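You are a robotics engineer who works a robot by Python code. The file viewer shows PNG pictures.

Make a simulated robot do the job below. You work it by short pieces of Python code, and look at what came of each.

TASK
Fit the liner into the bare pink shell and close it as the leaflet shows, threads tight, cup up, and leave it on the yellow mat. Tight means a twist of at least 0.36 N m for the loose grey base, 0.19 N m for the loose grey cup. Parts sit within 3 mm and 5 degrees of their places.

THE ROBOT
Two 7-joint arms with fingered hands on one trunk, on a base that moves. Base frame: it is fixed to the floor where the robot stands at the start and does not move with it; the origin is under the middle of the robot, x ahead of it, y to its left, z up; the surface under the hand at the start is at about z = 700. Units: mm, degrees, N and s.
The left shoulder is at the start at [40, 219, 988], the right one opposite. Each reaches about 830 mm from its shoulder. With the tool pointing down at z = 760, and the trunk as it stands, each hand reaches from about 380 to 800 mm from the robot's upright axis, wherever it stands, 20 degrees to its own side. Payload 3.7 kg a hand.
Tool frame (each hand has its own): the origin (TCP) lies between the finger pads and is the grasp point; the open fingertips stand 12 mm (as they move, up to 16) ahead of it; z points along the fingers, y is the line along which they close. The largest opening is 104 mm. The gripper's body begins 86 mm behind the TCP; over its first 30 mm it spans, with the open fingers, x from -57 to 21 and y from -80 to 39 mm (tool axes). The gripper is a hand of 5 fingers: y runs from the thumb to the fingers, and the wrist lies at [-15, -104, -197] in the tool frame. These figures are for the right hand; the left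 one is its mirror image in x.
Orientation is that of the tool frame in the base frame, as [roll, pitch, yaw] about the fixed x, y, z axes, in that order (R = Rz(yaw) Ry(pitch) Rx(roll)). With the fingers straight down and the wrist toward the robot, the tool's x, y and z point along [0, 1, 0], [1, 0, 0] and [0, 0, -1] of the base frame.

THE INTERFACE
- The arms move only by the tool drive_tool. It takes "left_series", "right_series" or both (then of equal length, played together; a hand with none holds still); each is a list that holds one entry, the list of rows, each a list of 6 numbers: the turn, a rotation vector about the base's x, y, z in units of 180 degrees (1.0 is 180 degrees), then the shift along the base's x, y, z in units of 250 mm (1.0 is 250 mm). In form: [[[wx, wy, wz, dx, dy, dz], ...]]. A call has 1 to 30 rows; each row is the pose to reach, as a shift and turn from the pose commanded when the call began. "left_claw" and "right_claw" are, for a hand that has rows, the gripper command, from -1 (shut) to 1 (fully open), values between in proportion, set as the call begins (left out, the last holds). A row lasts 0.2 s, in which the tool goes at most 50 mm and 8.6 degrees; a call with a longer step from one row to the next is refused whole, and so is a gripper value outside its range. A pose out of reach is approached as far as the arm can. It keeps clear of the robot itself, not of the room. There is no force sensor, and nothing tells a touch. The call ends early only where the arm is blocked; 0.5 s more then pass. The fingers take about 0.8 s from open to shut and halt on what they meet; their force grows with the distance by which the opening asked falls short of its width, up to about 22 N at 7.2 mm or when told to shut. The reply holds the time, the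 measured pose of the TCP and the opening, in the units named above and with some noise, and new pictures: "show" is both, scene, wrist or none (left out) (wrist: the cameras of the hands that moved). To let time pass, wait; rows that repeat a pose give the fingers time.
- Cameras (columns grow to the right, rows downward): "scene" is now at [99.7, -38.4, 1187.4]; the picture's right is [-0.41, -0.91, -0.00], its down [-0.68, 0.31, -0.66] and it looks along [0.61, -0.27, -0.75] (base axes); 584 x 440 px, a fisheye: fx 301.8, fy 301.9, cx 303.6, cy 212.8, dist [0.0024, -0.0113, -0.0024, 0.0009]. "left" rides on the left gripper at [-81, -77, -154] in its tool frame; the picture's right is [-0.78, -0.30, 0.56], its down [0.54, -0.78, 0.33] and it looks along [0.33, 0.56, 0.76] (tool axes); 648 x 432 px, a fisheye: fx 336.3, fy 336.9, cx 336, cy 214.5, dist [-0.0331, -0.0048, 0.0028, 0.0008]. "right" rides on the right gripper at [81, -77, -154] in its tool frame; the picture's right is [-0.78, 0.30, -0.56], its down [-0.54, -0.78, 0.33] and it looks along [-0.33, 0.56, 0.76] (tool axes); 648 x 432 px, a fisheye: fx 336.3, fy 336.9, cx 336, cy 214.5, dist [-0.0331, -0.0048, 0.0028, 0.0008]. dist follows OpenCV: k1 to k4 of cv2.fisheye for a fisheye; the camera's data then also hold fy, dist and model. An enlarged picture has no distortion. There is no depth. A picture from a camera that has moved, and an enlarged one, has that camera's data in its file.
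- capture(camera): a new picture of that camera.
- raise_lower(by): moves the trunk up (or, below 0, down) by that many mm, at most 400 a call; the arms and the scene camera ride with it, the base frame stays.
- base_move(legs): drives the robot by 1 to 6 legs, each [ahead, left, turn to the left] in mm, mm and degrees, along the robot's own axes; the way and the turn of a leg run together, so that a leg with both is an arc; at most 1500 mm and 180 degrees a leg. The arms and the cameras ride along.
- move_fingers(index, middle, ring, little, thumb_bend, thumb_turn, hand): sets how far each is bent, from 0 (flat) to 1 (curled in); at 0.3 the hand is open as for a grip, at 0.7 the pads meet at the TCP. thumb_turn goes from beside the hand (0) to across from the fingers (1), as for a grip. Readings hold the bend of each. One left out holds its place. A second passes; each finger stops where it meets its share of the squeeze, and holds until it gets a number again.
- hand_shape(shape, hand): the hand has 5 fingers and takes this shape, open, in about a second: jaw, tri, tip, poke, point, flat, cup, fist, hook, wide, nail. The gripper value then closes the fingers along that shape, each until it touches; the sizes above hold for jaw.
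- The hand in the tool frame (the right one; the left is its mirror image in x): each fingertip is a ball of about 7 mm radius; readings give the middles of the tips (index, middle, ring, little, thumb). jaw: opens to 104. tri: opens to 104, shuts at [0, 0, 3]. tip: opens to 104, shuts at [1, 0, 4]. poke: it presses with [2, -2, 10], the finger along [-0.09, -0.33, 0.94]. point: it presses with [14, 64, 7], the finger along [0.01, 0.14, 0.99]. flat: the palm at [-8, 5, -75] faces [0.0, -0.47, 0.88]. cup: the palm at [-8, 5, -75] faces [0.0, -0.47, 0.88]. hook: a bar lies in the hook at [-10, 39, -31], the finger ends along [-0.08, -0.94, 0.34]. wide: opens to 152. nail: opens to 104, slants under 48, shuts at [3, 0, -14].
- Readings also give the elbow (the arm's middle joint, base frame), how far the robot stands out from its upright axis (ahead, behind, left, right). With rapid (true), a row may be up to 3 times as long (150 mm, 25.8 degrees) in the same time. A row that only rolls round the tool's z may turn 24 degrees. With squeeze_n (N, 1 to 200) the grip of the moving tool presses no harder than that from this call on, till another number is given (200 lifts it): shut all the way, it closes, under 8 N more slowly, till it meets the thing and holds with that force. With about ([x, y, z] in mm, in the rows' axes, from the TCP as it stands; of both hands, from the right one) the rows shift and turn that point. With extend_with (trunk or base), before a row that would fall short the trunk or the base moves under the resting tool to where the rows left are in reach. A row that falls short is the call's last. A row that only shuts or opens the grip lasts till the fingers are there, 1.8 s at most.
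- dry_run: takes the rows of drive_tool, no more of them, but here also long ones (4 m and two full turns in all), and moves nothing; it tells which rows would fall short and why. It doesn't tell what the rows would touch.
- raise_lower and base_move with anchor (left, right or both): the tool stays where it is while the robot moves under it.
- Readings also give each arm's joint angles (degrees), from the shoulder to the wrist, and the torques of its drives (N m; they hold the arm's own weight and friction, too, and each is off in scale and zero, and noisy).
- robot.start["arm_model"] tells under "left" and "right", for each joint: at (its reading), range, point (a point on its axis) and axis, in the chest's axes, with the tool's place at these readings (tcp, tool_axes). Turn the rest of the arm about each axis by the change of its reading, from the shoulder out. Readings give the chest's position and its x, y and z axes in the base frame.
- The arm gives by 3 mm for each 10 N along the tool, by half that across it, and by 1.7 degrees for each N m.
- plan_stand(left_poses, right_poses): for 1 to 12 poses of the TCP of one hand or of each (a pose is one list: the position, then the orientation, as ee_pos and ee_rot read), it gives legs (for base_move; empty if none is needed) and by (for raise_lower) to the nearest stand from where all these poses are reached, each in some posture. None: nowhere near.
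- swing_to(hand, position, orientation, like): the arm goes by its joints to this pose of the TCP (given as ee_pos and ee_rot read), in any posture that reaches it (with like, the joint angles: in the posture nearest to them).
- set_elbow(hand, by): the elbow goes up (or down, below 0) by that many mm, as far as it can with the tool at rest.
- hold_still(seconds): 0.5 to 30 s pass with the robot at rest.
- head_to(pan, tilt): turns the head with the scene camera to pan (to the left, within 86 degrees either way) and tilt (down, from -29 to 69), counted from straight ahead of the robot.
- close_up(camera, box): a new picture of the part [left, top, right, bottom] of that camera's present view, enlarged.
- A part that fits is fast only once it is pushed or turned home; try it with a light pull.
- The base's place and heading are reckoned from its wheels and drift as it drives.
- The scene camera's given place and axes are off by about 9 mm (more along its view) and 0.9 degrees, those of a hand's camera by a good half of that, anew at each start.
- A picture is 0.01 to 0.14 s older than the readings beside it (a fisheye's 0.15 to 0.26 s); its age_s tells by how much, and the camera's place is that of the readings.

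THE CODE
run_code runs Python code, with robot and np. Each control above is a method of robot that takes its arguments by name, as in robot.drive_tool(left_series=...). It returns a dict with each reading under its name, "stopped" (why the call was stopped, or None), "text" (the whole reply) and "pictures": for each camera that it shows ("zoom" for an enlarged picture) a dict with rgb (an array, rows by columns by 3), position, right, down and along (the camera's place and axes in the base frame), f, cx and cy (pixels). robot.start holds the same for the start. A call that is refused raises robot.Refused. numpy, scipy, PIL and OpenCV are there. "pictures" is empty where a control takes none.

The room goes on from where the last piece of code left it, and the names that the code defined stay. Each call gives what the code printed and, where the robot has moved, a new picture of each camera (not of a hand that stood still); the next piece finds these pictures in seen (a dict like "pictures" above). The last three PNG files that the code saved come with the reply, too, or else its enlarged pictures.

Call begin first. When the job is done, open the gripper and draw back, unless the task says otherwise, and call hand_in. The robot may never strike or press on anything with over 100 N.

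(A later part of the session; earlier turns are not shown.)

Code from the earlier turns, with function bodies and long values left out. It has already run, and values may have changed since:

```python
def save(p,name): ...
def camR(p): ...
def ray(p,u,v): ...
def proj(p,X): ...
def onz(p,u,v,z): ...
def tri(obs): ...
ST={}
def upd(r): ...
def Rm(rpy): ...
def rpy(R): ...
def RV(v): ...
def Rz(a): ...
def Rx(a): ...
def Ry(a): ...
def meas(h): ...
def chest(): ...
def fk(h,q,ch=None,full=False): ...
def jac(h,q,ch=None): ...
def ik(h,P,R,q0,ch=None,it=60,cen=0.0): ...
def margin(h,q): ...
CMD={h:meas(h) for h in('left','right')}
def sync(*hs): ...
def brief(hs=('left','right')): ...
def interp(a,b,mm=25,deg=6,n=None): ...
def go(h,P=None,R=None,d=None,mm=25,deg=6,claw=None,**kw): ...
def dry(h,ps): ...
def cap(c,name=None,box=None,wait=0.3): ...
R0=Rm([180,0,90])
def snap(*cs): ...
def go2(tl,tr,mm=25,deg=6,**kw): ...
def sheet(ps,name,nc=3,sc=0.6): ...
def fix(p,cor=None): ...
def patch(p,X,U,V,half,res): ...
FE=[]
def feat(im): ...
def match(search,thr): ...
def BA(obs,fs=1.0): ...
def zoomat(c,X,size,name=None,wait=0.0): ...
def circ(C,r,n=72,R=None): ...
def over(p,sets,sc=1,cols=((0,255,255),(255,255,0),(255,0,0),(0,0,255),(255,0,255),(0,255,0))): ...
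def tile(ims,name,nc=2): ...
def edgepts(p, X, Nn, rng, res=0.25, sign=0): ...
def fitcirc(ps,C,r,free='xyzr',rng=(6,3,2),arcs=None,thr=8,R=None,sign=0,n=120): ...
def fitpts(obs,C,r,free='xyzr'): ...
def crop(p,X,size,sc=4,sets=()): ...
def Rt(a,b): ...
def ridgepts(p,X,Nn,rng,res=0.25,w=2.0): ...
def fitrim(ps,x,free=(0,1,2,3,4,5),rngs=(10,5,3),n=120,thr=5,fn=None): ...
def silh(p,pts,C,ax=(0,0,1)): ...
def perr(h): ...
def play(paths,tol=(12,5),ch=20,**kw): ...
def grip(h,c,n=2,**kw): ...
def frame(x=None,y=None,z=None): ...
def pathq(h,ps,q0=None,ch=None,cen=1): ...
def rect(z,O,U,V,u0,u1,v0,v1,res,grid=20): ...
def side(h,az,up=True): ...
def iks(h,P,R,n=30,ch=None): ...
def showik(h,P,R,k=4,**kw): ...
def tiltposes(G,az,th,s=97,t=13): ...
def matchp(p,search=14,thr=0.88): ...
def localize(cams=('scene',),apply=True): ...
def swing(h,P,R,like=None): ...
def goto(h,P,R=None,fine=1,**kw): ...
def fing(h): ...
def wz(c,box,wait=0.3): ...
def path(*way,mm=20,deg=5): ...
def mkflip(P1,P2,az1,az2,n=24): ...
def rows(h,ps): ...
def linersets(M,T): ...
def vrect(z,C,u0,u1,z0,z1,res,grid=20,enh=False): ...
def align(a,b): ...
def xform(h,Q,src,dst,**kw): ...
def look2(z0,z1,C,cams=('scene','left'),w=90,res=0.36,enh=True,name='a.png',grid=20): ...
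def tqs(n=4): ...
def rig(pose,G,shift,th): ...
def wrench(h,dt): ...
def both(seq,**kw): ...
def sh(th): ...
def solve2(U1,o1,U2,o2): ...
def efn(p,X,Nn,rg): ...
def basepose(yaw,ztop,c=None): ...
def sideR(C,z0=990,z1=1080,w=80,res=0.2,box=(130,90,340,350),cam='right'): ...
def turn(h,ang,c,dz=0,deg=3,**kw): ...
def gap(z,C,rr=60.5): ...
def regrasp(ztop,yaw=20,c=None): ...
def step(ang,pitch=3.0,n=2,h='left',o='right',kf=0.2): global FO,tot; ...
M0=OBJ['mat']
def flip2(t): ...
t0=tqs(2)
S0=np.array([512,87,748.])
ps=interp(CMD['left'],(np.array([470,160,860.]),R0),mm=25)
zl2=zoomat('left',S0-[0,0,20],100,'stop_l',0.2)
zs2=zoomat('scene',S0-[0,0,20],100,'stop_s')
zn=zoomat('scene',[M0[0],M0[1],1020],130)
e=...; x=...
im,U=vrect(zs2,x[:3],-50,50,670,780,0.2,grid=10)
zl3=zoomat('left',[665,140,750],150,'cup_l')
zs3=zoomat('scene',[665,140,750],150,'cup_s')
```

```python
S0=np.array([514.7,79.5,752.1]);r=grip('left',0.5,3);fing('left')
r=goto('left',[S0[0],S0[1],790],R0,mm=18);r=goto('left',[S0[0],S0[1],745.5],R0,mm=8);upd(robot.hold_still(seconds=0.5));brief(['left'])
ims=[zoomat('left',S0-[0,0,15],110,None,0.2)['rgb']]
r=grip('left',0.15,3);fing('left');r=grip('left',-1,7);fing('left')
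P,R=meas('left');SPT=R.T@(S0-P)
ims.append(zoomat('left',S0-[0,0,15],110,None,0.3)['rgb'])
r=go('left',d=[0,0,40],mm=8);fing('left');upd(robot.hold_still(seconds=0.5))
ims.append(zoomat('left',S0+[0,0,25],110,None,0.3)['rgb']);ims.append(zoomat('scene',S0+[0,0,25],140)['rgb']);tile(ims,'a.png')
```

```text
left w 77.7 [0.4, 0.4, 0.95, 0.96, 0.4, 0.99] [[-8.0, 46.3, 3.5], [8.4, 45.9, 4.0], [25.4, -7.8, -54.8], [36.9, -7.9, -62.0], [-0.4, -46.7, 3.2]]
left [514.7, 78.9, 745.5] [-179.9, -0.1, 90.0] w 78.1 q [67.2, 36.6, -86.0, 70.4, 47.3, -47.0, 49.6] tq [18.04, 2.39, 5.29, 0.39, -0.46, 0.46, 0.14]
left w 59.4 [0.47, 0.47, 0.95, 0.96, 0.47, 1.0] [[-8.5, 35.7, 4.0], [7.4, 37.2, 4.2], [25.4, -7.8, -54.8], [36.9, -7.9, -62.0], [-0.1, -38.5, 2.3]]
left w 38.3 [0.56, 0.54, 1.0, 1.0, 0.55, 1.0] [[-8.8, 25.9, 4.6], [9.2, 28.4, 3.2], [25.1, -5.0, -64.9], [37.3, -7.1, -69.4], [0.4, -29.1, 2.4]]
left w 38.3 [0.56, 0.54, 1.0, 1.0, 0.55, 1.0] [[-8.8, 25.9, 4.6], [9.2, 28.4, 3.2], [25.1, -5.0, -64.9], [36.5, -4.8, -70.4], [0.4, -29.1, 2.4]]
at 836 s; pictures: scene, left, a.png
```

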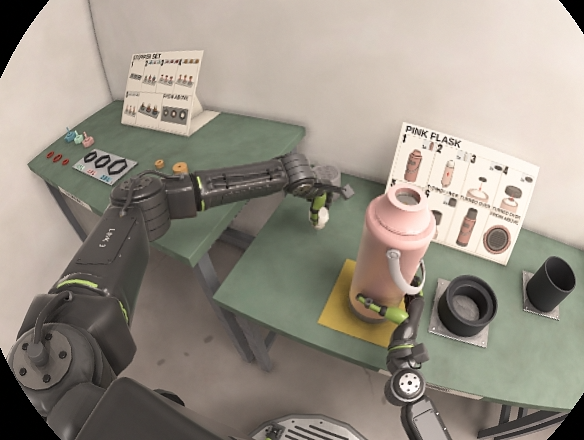

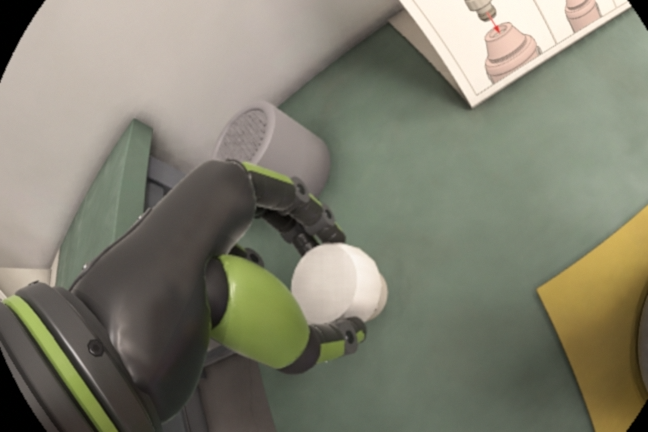

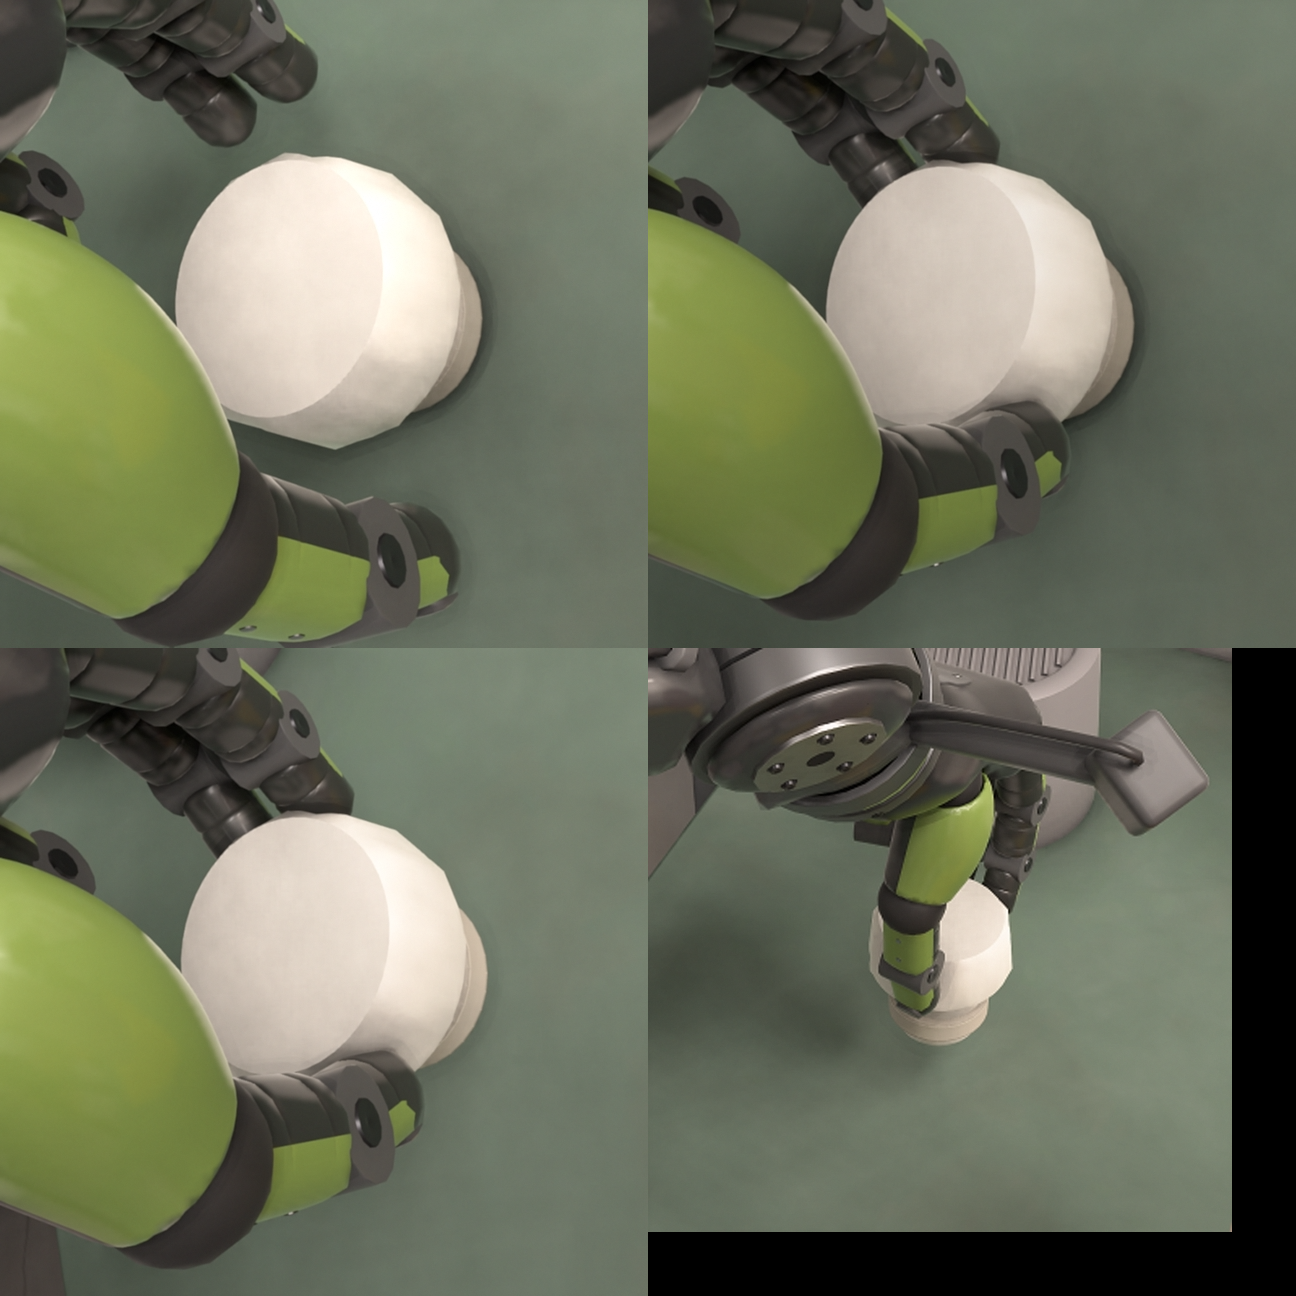

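```python
Rs=Rz(-35)@R0;N0=np.array([M0[0]-1.5,M0[1]-1.5,1037.])
r=go('left',[450,80,1000],Rz(-15)@R0,mm=25);r=go('left',[400,20,1130],Rs,mm=25)
r=goto('left',[N0[0],N0[1],1125],Rs,mm=20);upd(robot.head_to(pan=3,tilt=35));upd(robot.hold_still(seconds=0.7));brief();fing('left')
zL=zoomat('left',N0+[0,0,40],170,None,0.2);zS=zoomat('scene',N0+[0,0,40],170)
P,R=meas('left');St=P+R@SPT
xn,e=fitrim([zL,zS],np.r_[N0,21,0,0],free=(0,1,2,3),rngs=(10,5,2),thr=12,fn=efn);print(xn,e)
tile([over(z,[circ(xn[:3],xn[3],36),circ(xn[:3],33,36),circ(St,22.6,36),circ(St-[0,0,47],18.5,36)]) for z in(zL,zS)],'a.png')
```

```text
left [363.5, -124.2, 1126.5] [-179.8, -0.1, 54.9] w 36.8 q [106.1, 29.2, -73.8, 98.2, 85.8, -81.9, 36.8] tq [16.06, 0.68, 5.67, -2.49, -0.49, 0.57, 0.16]
right [361.1, -129.8, 807.1] [105.9, -89.4, 129.4] w 111.0 q [0.9, 11.9, -41.9, 97.0, 98.4, 24.2, 0.6] tq [4.97, -1.13, 1.18, 3.87, 0.19, 0.2, 0.27]
left w 36.8 [0.56, 0.54, 1.0, 1.0, 0.55, 1.0] [[-8.2, 25.1, 4.5], [8.3, 27.7, 3.8], [24.6, -3.8, -64.6], [36.5, -4.8, -70.4], [0.4, -29.1, 2.4]]
[ 364.26 -123.15 1039.36   20.95    0.      0.  ] (178, 0.32)
at 846 s; pictures: scene, left, a.png
```

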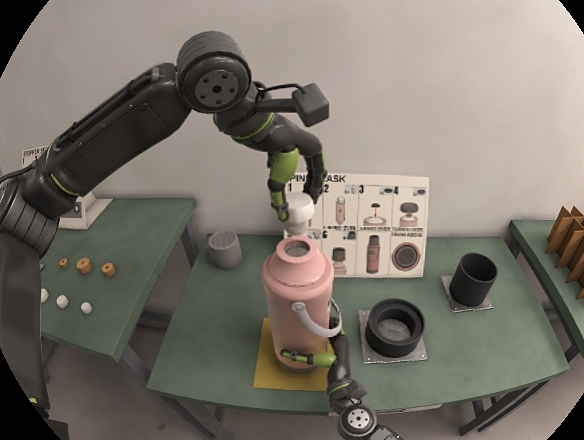

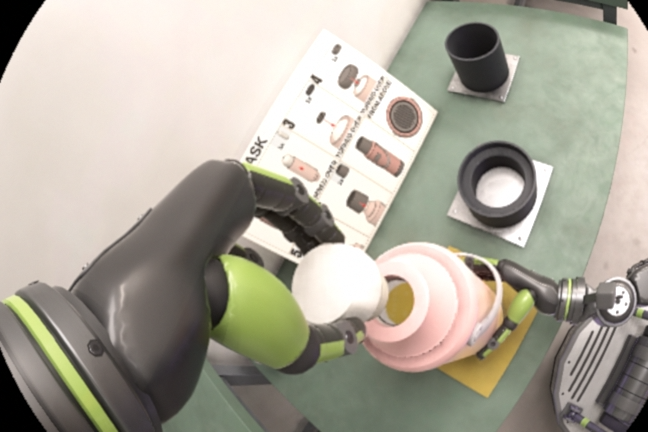

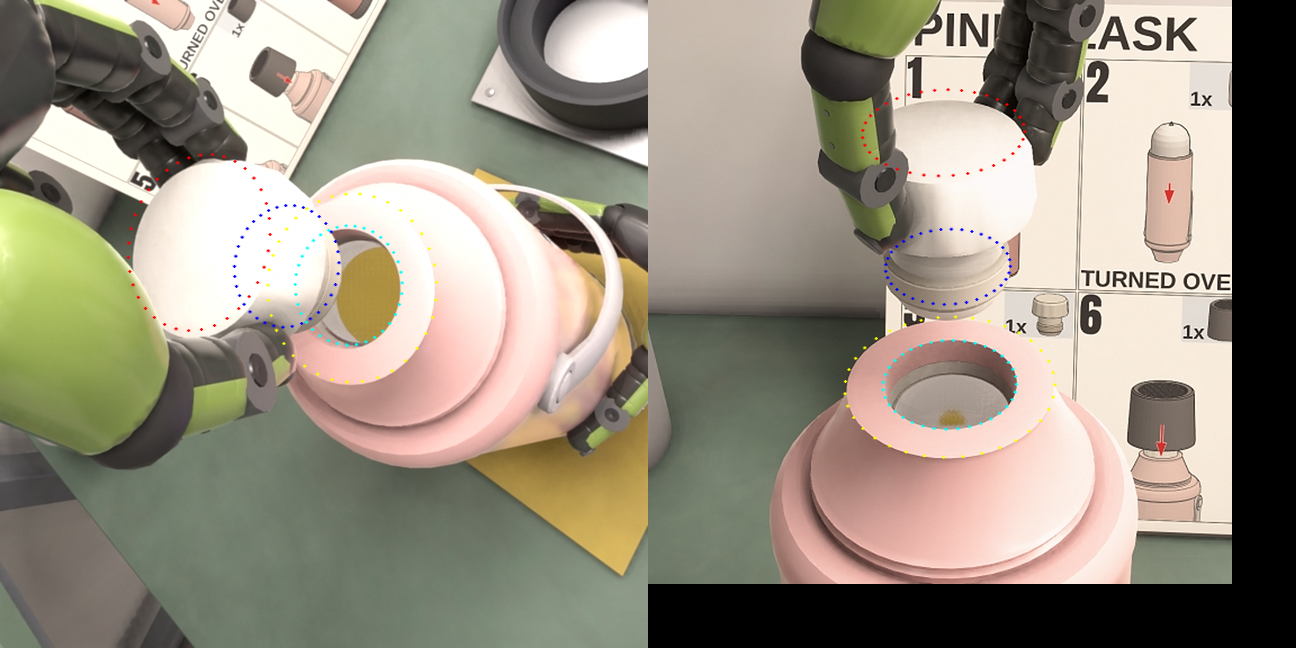

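```python
N0=xn[:3].copy()
r=goto('left',[N0[0]+0.5,N0[1]-0.3,1090],Rs,mm=8);upd(robot.hold_still(seconds=0.7));brief(['left'])
zL=zoomat('left',N0+[0,0,20],110,None,0.2);zS=zoomat('scene',N0+[0,0,20],110)
im,U=vrect(zS,N0,-50,50,1000,1120,0.2,grid=10);im2,U2=vrect(zL,N0,-50,50,980,1120,0.22,grid=10);print(U,U2,zS['position'],zL['position'])
tile([im,im2],'a.png')
```

```text
left [363.6, -123.2, 1089.6] [-179.7, -0.1, 54.9] w 37.5 q [102.4, 30.7, -75.2, 102.0, 82.3, -79.3, 38.5] tq [16.08, 0.87, 5.79, -2.2, -0.53, 0.55, 0.15]
[ 0.08 -1.    0.  ] [ 0.26 -0.97  0.  ] [   6.57 -151.31 1356.46] [ 254.26 -152.81 1246.08]
at 849 s; pictures: scene, left, a.png
```

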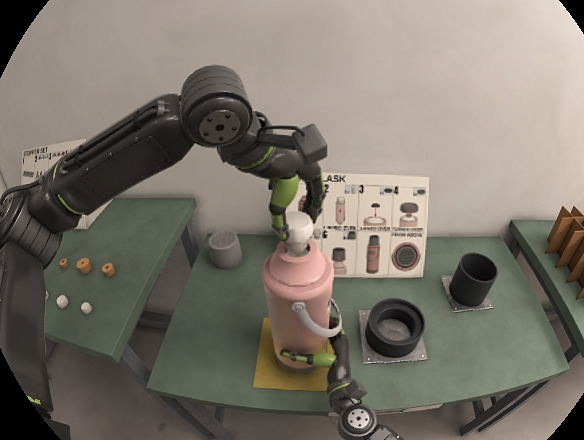

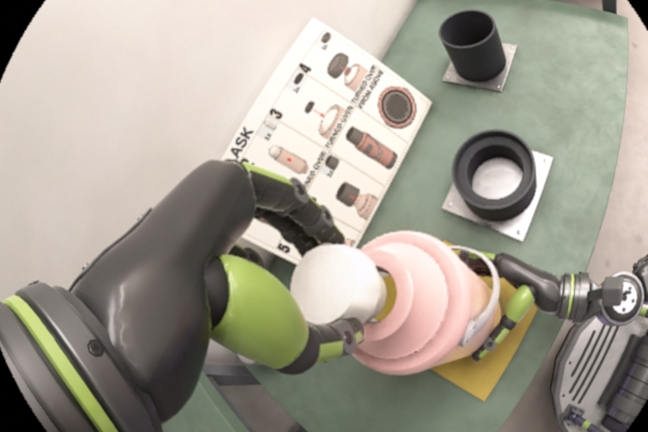

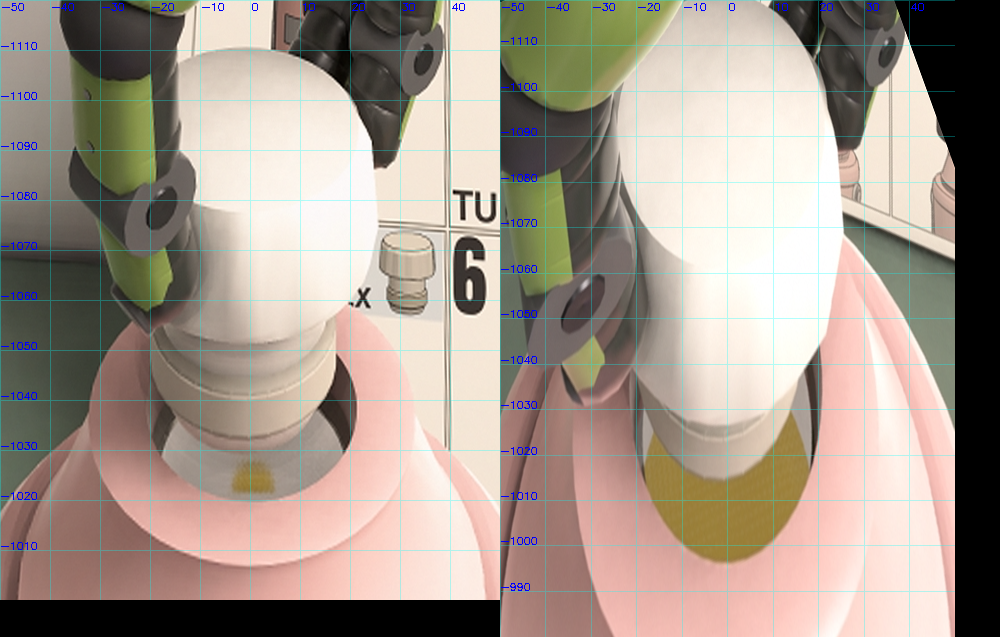

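```python
r=go('left',d=[0.1,-1.3,-3]);T0=tqs(2);z0=ST['left_ee_pos'][2]
for dz in [-6,-5]+[-2.5]*12:
    r=go('left',d=[0,0,dz],mm=2);t=tqs(1);w=wrench('left',t['left']-T0['left']);print(w[:3],ST['left_ee_pos'],ST['left_fingertips'][0],ST['left_fingertips'][4])
    if w[2]<-10 or np.hypot(*w[:2])>6: break
zS=zoomat('scene',N0+[0,0,20],110,None,0.2);im,U=vrect(zS,N0,-50,50,1000,1120,0.2,grid=10);tile([im],'a.png',1)
```

```text
[-0.22  0.95 -0.19] [364.3, -123.8, 1081.4] [-8.2, 25.1, 4.5] [-0.2, -29.4, 3.1]
[-0.75  0.96  0.19] [364.6, -124.2, 1075.3] [-8.2, 25.1, 4.5] [-0.2, -29.4, 3.1]
[-0.35 -0.21  0.56] [364.2, -123.5, 1072.6] [-7.7, 26.1, 5.2] [-0.6, -29.9, 2.7]
[-0.76  1.07 -0.34] [364.5, -124.1, 1071.2] [-8.0, 24.9, 3.2] [0.8, -29.8, 3.4]
[-0.2  -0.74  0.32] [363.3, -123.1, 1068.4] [-8.0, 24.9, 3.2] [0.8, -29.8, 3.4]
[-0.03 -0.88 -3.14] [363.3, -125.0, 1067.0] [-8.0, 24.9, 3.2] [0.8, -29.8, 3.4]
[ 0.02  0.76 -7.39] [363.3, -124.6, 1066.7] [-8.0, 24.9, 3.2] [0.8, -29.8, 3.4]
[ -0.02  -1.13 -10.26] [363.2, -125.1, 1066.5] [-8.0, 24.9, 3.2] [0.2, -29.9, 2.9]
at 860 s; pictures: scene, left, a.png
```

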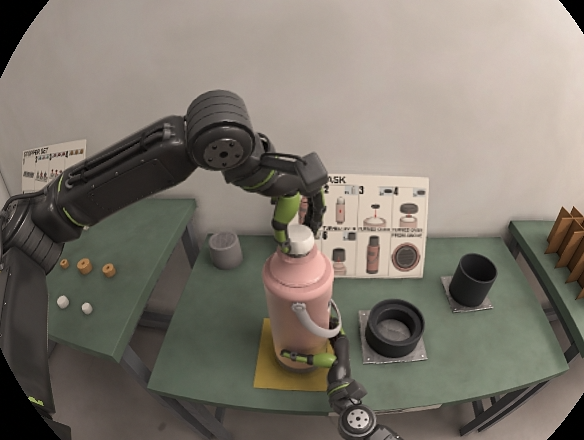

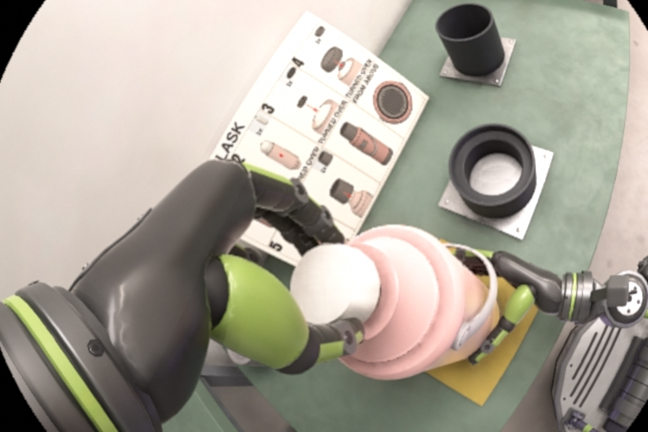

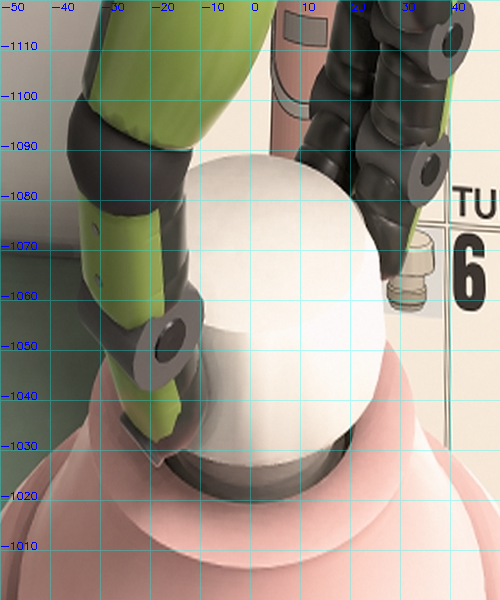

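```python
for k in range(12):
    r=go('left',d=[0,0,-2],mm=2);t=tqs(1);w=wrench('left',t['left']-T0['left']);print(w[:3],ST['left_ee_pos'],ST['left_fingertips'][0],ST['left_fingertips'][4],r['bad'])
    if w[2]<-24 or np.hypot(*w[:2])>7 or r['bad']: break
zS=zoomat('scene',N0+[0,0,20],110,None,0.2);im2,U=vrect(zS,N0,-50,50,1000,1120,0.2,grid=10);tile([im,im2],'a.png')
```

```text
[ -0.58  -0.03 -13.72] [363.9, -123.3, 1067.3] [-8.0, 24.9, 3.2] [0.2, -29.9, 2.9] False
[  1.03  -1.71 -16.41] [364.2, -123.8, 1067.0] [-8.0, 24.9, 3.2] [1.0, -29.9, 2.4] False
[ -0.25  -0.11 -18.69] [363.9, -123.7, 1066.9] [-8.0, 24.9, 3.2] [1.0, -29.9, 2.4] False
STOP None [(array([-0.86,  0.15, 13.1 ]), array([-0.09, -0.3 ,  0.1 ]))]
[  0.58  -0.72 -21.7 ] [363.9, -124.6, 1066.0] [-8.0, 24.9, 3.2] [1.0, -29.9, 2.4] True
at 864 s; pictures: scene, a.png
```

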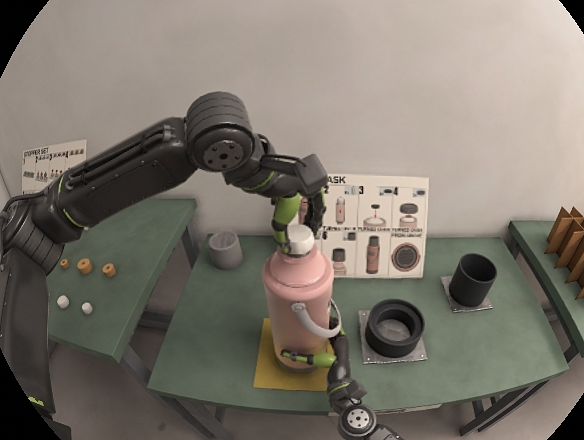

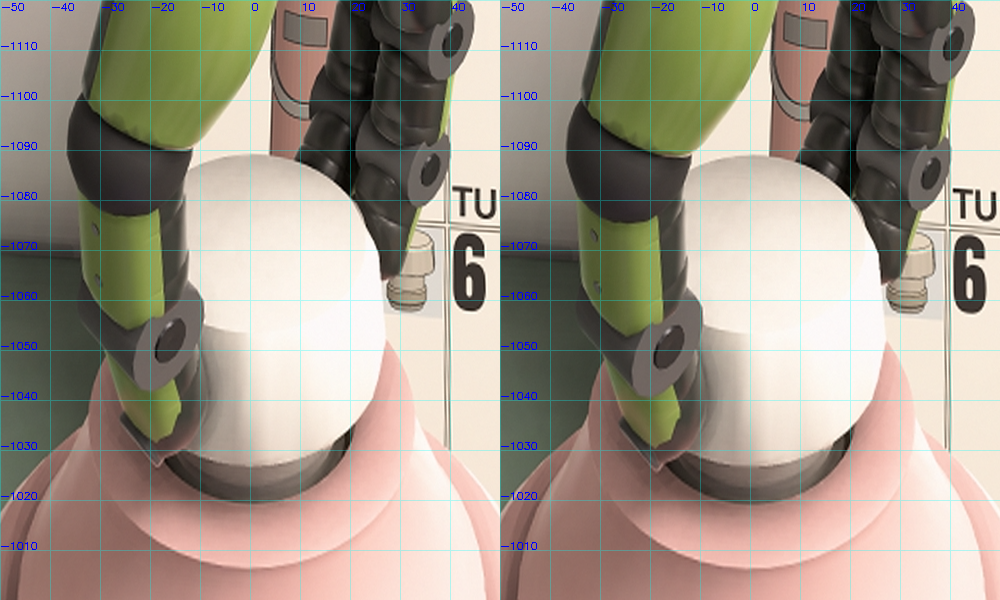

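```python
CMD['left']=(CMD['left'][0]-np.array([-0.86,0.15,13.1]),CMD['left'][1])
r=go('left',d=[0,0,10],mm=4);t=tqs(1);print(wrench('left',t['left']-T0['left']),ST['left_ee_pos'],perr('left'))
ims=[]
for j,sz in((12,90),(11,90)):
    f=FE[j];z=zoomat('left',f['X'],sz);ims.append(rect(z,f['X'],f['U'],f['V'],-45,45,-50,45,0.14,grid=0))
    z=zoomat('scene',f['X'],sz);ims.append(rect(z,f['X'],f['U'],f['V'],-45,45,-50,45,0.14,grid=0))
tile(ims,'a.png')
```

```text
[-0.81  1.64 -8.24 -0.53 -0.39 -0.08] [363.2, -124.0, 1067.3] (array([-1.66,  0.75,  4.3 ]), array([ 0.15,  0.39, -0.1 ]))
at 865 s; pictures: scene, a.png
```

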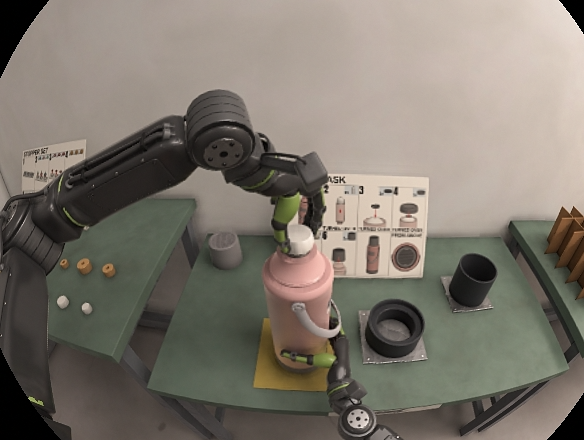

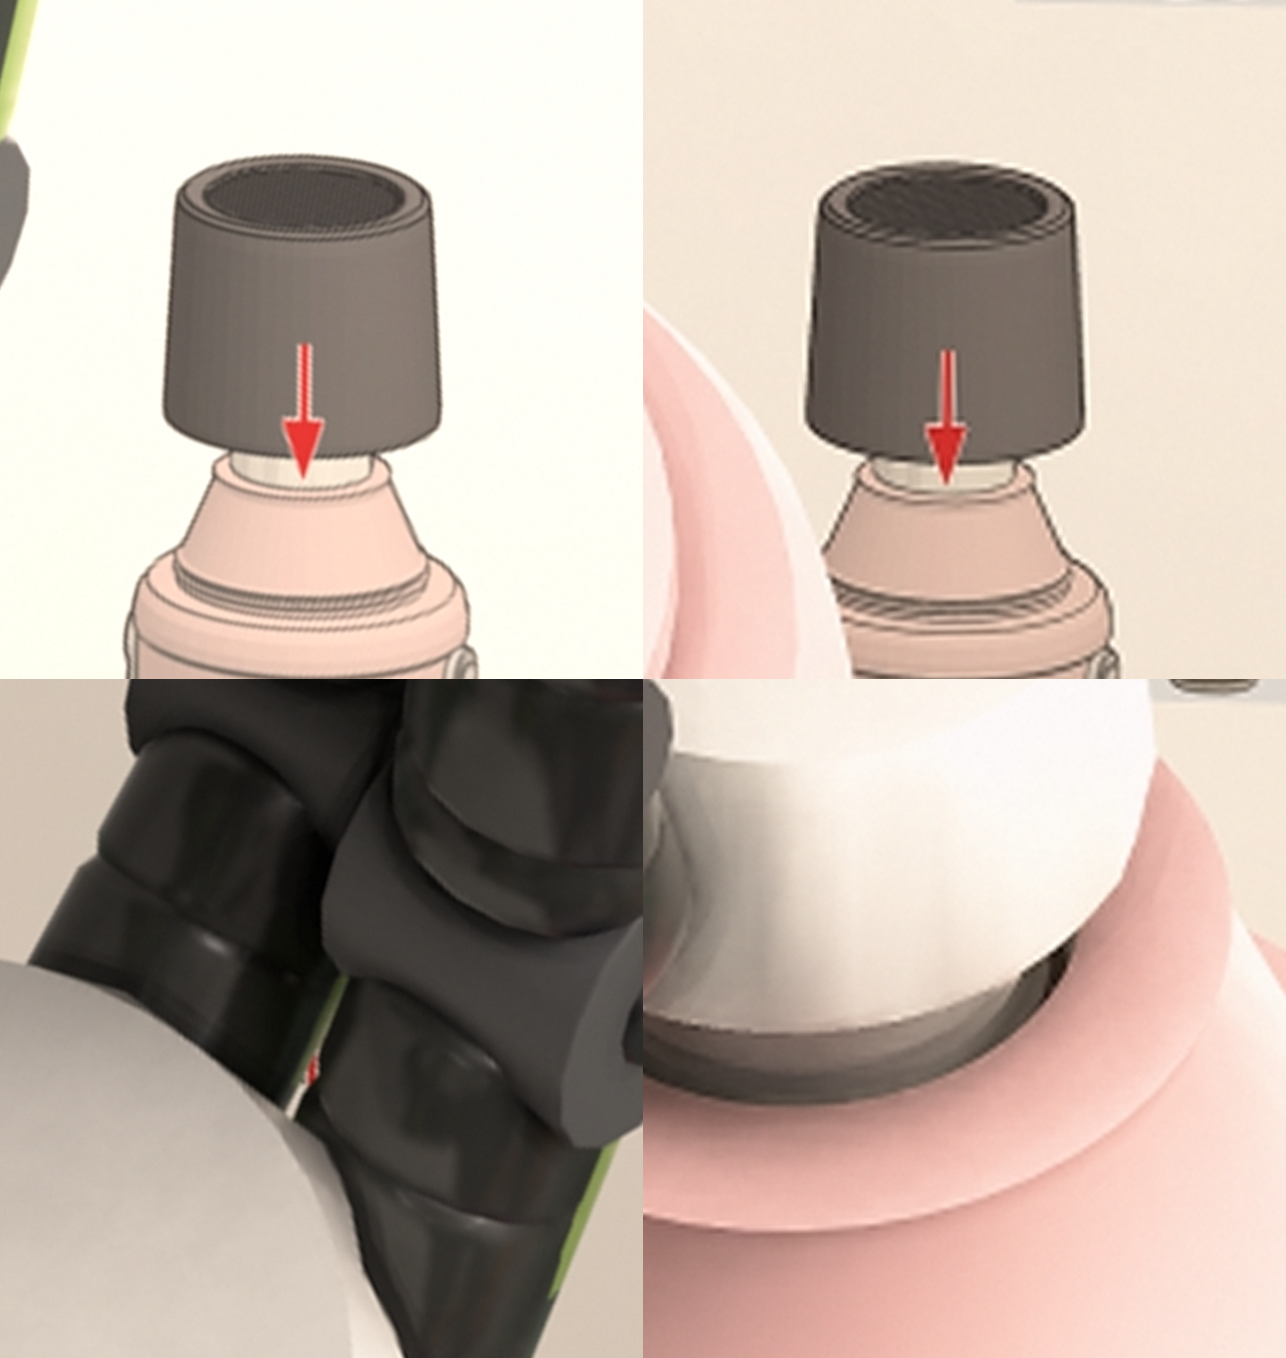

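```python
for k in range(5):
    r=go('left',d=[0,0,1.5],mm=2);t=tqs(2);w=wrench('left',t['left']-T0['left']);print(w,ST['left_ee_pos'],perr('left')[0])
    if w[2]>4: break
zS=zoomat('scene',N0+[0,0,20],110,None,0.2);im2,U=vrect(zS,N0,-50,50,1000,1120,0.2,grid=10);tile([im,im2],'a.png')
```

```text
[-0.95  1.04 -6.01 -0.28 -0.28 -0.02] [363.1, -123.9, 1067.4] [-1.76  0.85  2.9 ]
[-1.21  1.48 -3.37 -0.28 -0.25 -0.03] [363.1, -123.8, 1067.6] [-1.76  0.95  1.6 ]
[-1.03  1.52 -1.33 -0.31 -0.28 -0.02] [362.9, -123.5, 1067.8] [-1.96  1.25  0.3 ]
[-0.75  0.56 -0.55 -0.15 -0.23  0.03] [364.6, -125.3, 1069.8] [-0.26 -0.55  0.8 ]
[-0.19 -0.25 -0.05  0.05 -0.06  0.03] [363.8, -123.3, 1070.8] [-1.06  1.45  0.3 ]
at 872 s; pictures: scene, left, a.png
```

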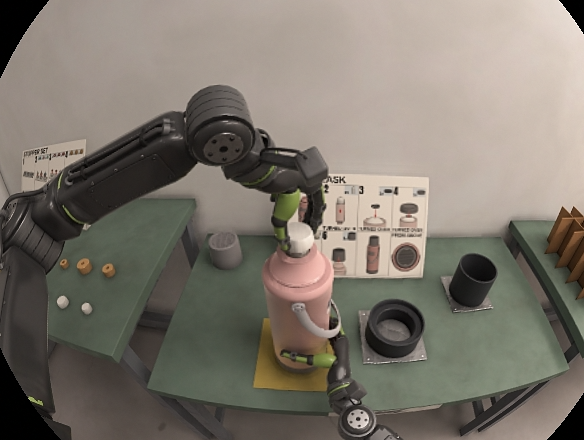

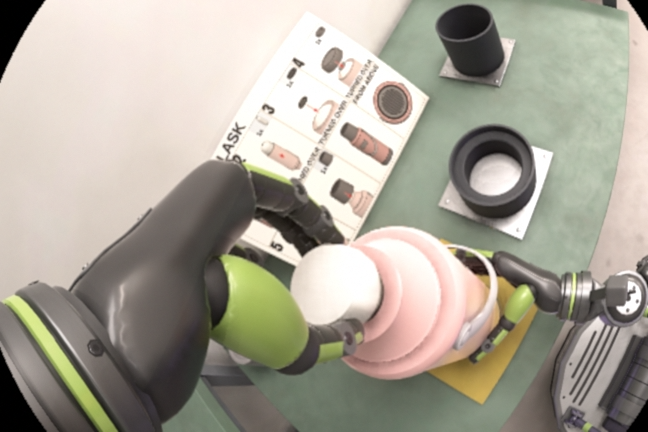

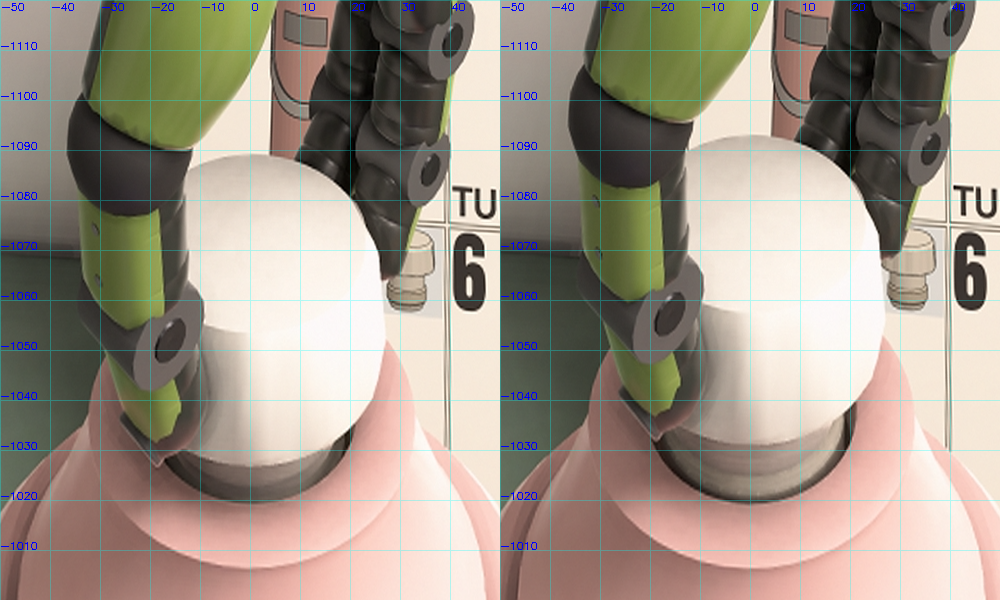

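```python
P,R=meas('left');piv=P+[0,0,-41]
r=xform('left',Rx(-2.0),piv,piv+[0,0,0],deg=1)
def push(h,dz,T,tol=(40,6)):
    r=play({h:interp(CMD[h],(CMD[h][0]+[0,0,dz],CMD[h][1]),mm=2)},tol=tol);t=tqs(1);w=wrench(h,t[h]-T[h]);print(w,ST[h+'_ee_pos'],perr(h)[0]);return w
T0=tqs(2)
for k in range(7):
    w=push('left',-2,T0)
    if w[2]<-14: break
cc=np.array([N0[0],N0[1],0])-perr('left')[0]*[1,1,0]
for k in range(5):
    p,R=CMD['left'];r=play({'left':[(cc+Rz(-a)@(p-cc),Rz(-a)@R) for a in(3,6,9)]},tol=(40,6));t=tqs(1);print(ST['left_ee_rot'],ST['left_ee_pos'],t['left'][4:],perr('left')[0])
zS=zoomat('scene',N0+[0,0,20],110,None,0.2);im2,U=vrect(zS,N0,-50,50,1000,1120,0.2,grid=10);tile([im,im2],'a.png')
```

```text
[-0.82  1.67 -0.33 -0.36 -0.18 -0.08] [363.8, -122.2, 1069.0] [-1.06  1.12  0.52]
[-0.05  0.51 -2.49  0.02 -0.02 -0.01] [364.5, -123.4, 1067.0] [-0.36 -0.08  0.52]
[-0.87  1.78 -5.76 -0.36 -0.24 -0.04] [364.3, -123.7, 1066.7] [-0.56 -0.38  2.22]
[-0.56  1.41 -9.3  -0.36 -0.24 -0.07] [364.5, -123.7, 1067.3] [-0.36 -0.38  4.82]
[ -0.26   0.61 -12.2   -0.25  -0.15  -0.05] [364.4, -123.9, 1067.1] [-0.46 -0.58  6.62]
[  0.48   0.24 -13.77  -0.22  -0.22  -0.01] [364.7, -123.9, 1066.9] [-0.16 -0.58  8.42]
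[ -0.46   0.68 -17.34  -0.44  -0.29  -0.08] [363.3, -123.8, 1066.4] [-1.56 -0.48  9.92]
[178.8, 1.5, 45.9] [364.7, -123.0, 1056.7] [-0.31  0.4   0.12] [-0.07  0.16  0.22]
[178.8, 1.7, 37.0] [364.5, -122.7, 1056.8] [-0.26  0.51  0.16] [-0.21  0.29  0.32]
[179.0, 1.5, 27.9] [364.3, -123.3, 1055.8] [-0.16  0.63  0.16] [-0.37 -0.49 -0.68]
[178.9, 1.8, 18.7] [363.8, -122.9, 1055.4] [-0.01  0.57  0.13] [-0.86 -0.27 -1.08]
[178.8, 1.6, 9.9] [363.2, -120.9, 1056.3] [0.2  0.65 0.17] [-1.48  1.55 -0.18]
at 888 s; pictures: scene, left, a.png
```

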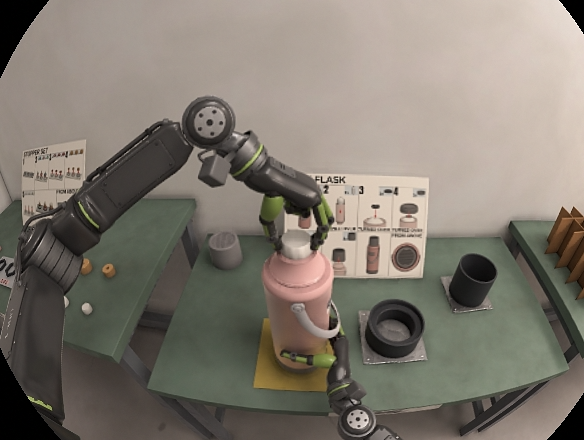

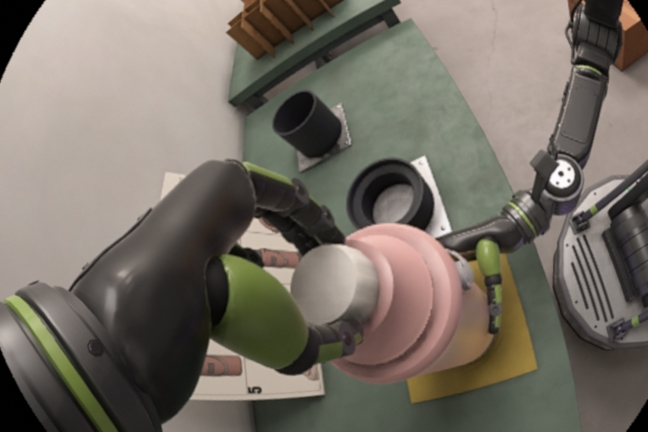

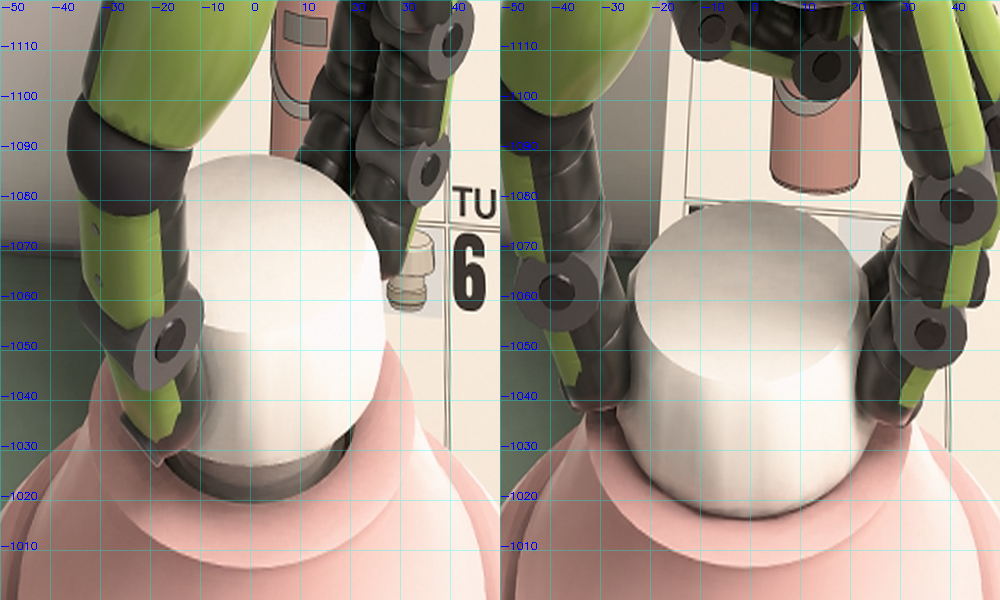

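```python
T0=tqs(2);print(ST['left_ee_pos'])
for k in range(9):
    w=push('left',-2,T0)
    if w[2]<-20: break
zS=zoomat('scene',N0+[0,0,20],110,None,0.2);im,U=vrect(zS,N0,-50,50,1000,1120,0.2,grid=10)
e=perr('left')[0][2];r=play({'left':interp(CMD['left'],(CMD['left'][0]+[0,0,e],CMD['left'][1]),mm=3)},tol=(40,6))
print('pull')
for k in range(4):
    w=push('left',1.2,T0)
    if w[2]>3.5: break
zS=zoomat('scene',N0+[0,0,20],110,None,0.2);im2,U=vrect(zS,N0,-50,50,1000,1120,0.2,grid=10);tile([im,im2],'a.png')
```

```text
[363.1, -120.8, 1056.4]
[ 1.75 -2.4  -2.09  0.38  0.29 -0.14] [363.5, -123.3, 1055.1] [-1.18 -0.85  0.62]
[ 4.01 -1.78 -4.52  0.32  0.41 -0.22] [363.5, -123.3, 1055.3] [-1.18 -0.85  2.82]
[  1.89  -1.42 -10.13  -0.11   0.     0.03] [363.3, -123.5, 1054.9] [-1.38 -1.05  4.42]
[  2.26  -1.84 -11.38  -0.02   0.11  -0.05] [363.1, -123.4, 1054.8] [-1.58 -0.95  6.32]
[  2.62  -2.78 -14.28   0.15   0.23  -0.12] [363.6, -123.9, 1055.0] [-1.08 -1.45  8.52]
[  1.14  -2.06 -18.01  -0.13   0.01   0.  ] [363.5, -123.9, 1054.7] [-1.18 -1.45 10.22]
[  0.46  -2.1  -21.39  -0.19  -0.02   0.03] [362.5, -121.5, 1054.7] [-2.18  0.95 12.22]
pull
[ 1.26  0.25 -2.56 -0.02 -0.02  0.02] [363.6, -121.8, 1055.0] [-1.08  0.65 -0.9 ]
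[ 0.36 -0.85  1.4  -0.   -0.02  0.01] [363.7, -122.2, 1055.4] [-0.98  0.25 -1.7 ]
[-0.63  0.42  4.86 -0.09 -0.13  0.11] [363.2, -122.4, 1056.8] [-1.48  0.05 -1.5 ]
at 900 s; pictures: scene, a.png
```

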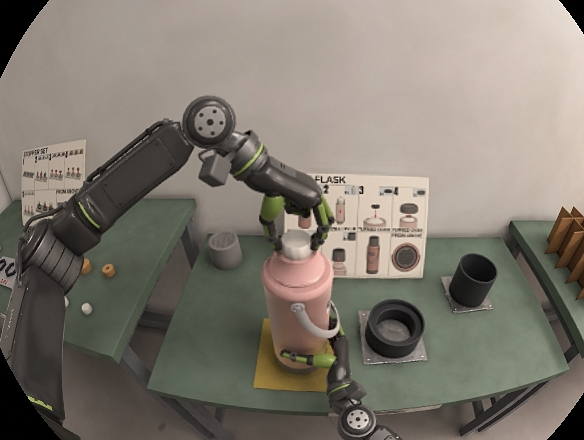

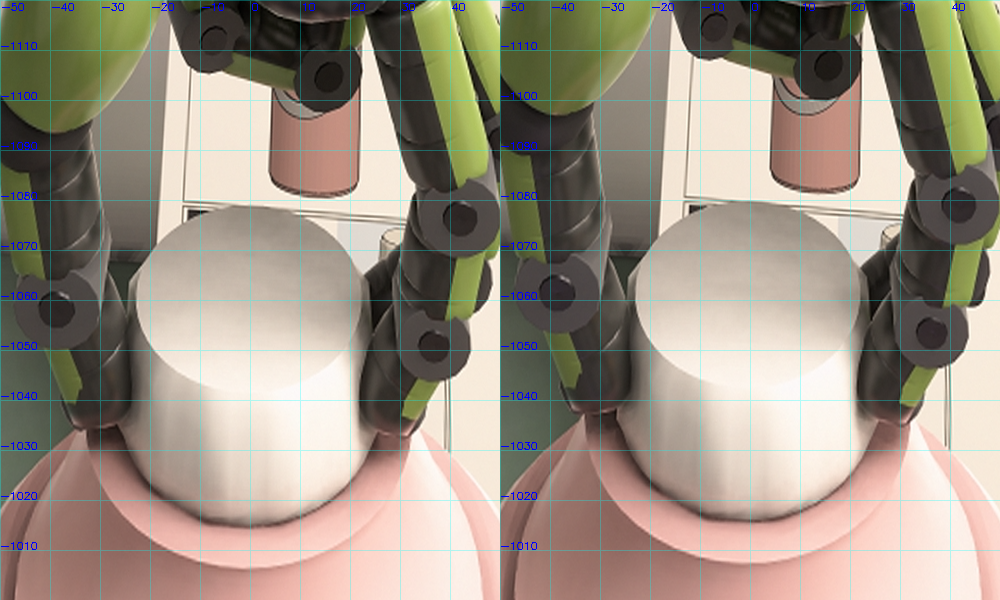

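```python
for k in range(6):
    w=push('left',-2,T0)
    if w[2]<-12: break
e=perr('left')[0][2];r=play({'left':interp(CMD['left'],(CMD['left'][0]+[0,0,e-0.5],CMD['left'][1]),mm=3)},tol=(40,6))
r=grip('left',0.5,5);r=go('left',d=[0,0,60],mm=10)
r=grip('right',0.6,3);r=grip('right',1,3);sync()
ar=CMD['right'][1][:,2]*[1,1,0];r=go('right',d=-ar*115,mm=12);brief();print(ST['right_elbow'])
r=goto('left',[400,140,1050],Rz(-75)@Ry(-60)@R0,mm=25,fine=0);upd(robot.hold_still(seconds=0.7))
zs=look2(960,1080,N0,cams=('scene','left'),w=70,res=0.22,enh=False,grid=10)
```

```text
[ 1.82 -0.75  1.3   0.1   0.23 -0.14] [363.1, -122.5, 1056.5] [-1.58 -0.05  0.2 ]
[ 2.1  -1.36 -2.8   0.08  0.17 -0.08] [363.2, -122.7, 1056.2] [-1.48 -0.25  1.9 ]
[ 1.85 -1.43 -5.96  0.07  0.15 -0.07] [364.0, -123.0, 1055.3] [-0.68 -0.55  3.  ]
[ 2.55 -1.66 -9.31  0.03  0.1  -0.05] [364.2, -123.2, 1055.1] [-0.48 -0.75  4.8 ]
[  2.44  -1.9  -11.04   0.02   0.06   0.  ] [364.1, -123.1, 1054.9] [-0.58 -0.65  6.6 ]
[  2.13  -1.93 -14.46  -0.09   0.04  -0.  ] [363.4, -123.0, 1054.6] [-1.28 -0.55  8.3 ]
left [363.7, -122.6, 1114.5] [178.9, 1.6, 9.9] w 80.4 q [97.6, 27.6, -66.6, 82.8, 108.8, -82.2, -19.3] tq [17.43, 0.37, 5.59, -1.06, 0.23, 0.65, 0.11]
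right [293.6, -220.4, 803.4] [-145.4, -89.6, 20.5] w 151.5 q [-11.9, 28.9, -37.9, 110.5, 89.9, 25.5, 16.2] tq [4.38, 1.79, 2.26, 5.2, -0.38, 0.39, 0.05]
[-119.4, -514.6, 846.2]
scene [ 0.08 -1.    0.  ] [   6.27 -150.4  1357.96]
left [-0.98 -0.22  0.  ] [ 271.76  285.43 1062.11]
at 920 s; pictures: scene, right, left, a.png
```

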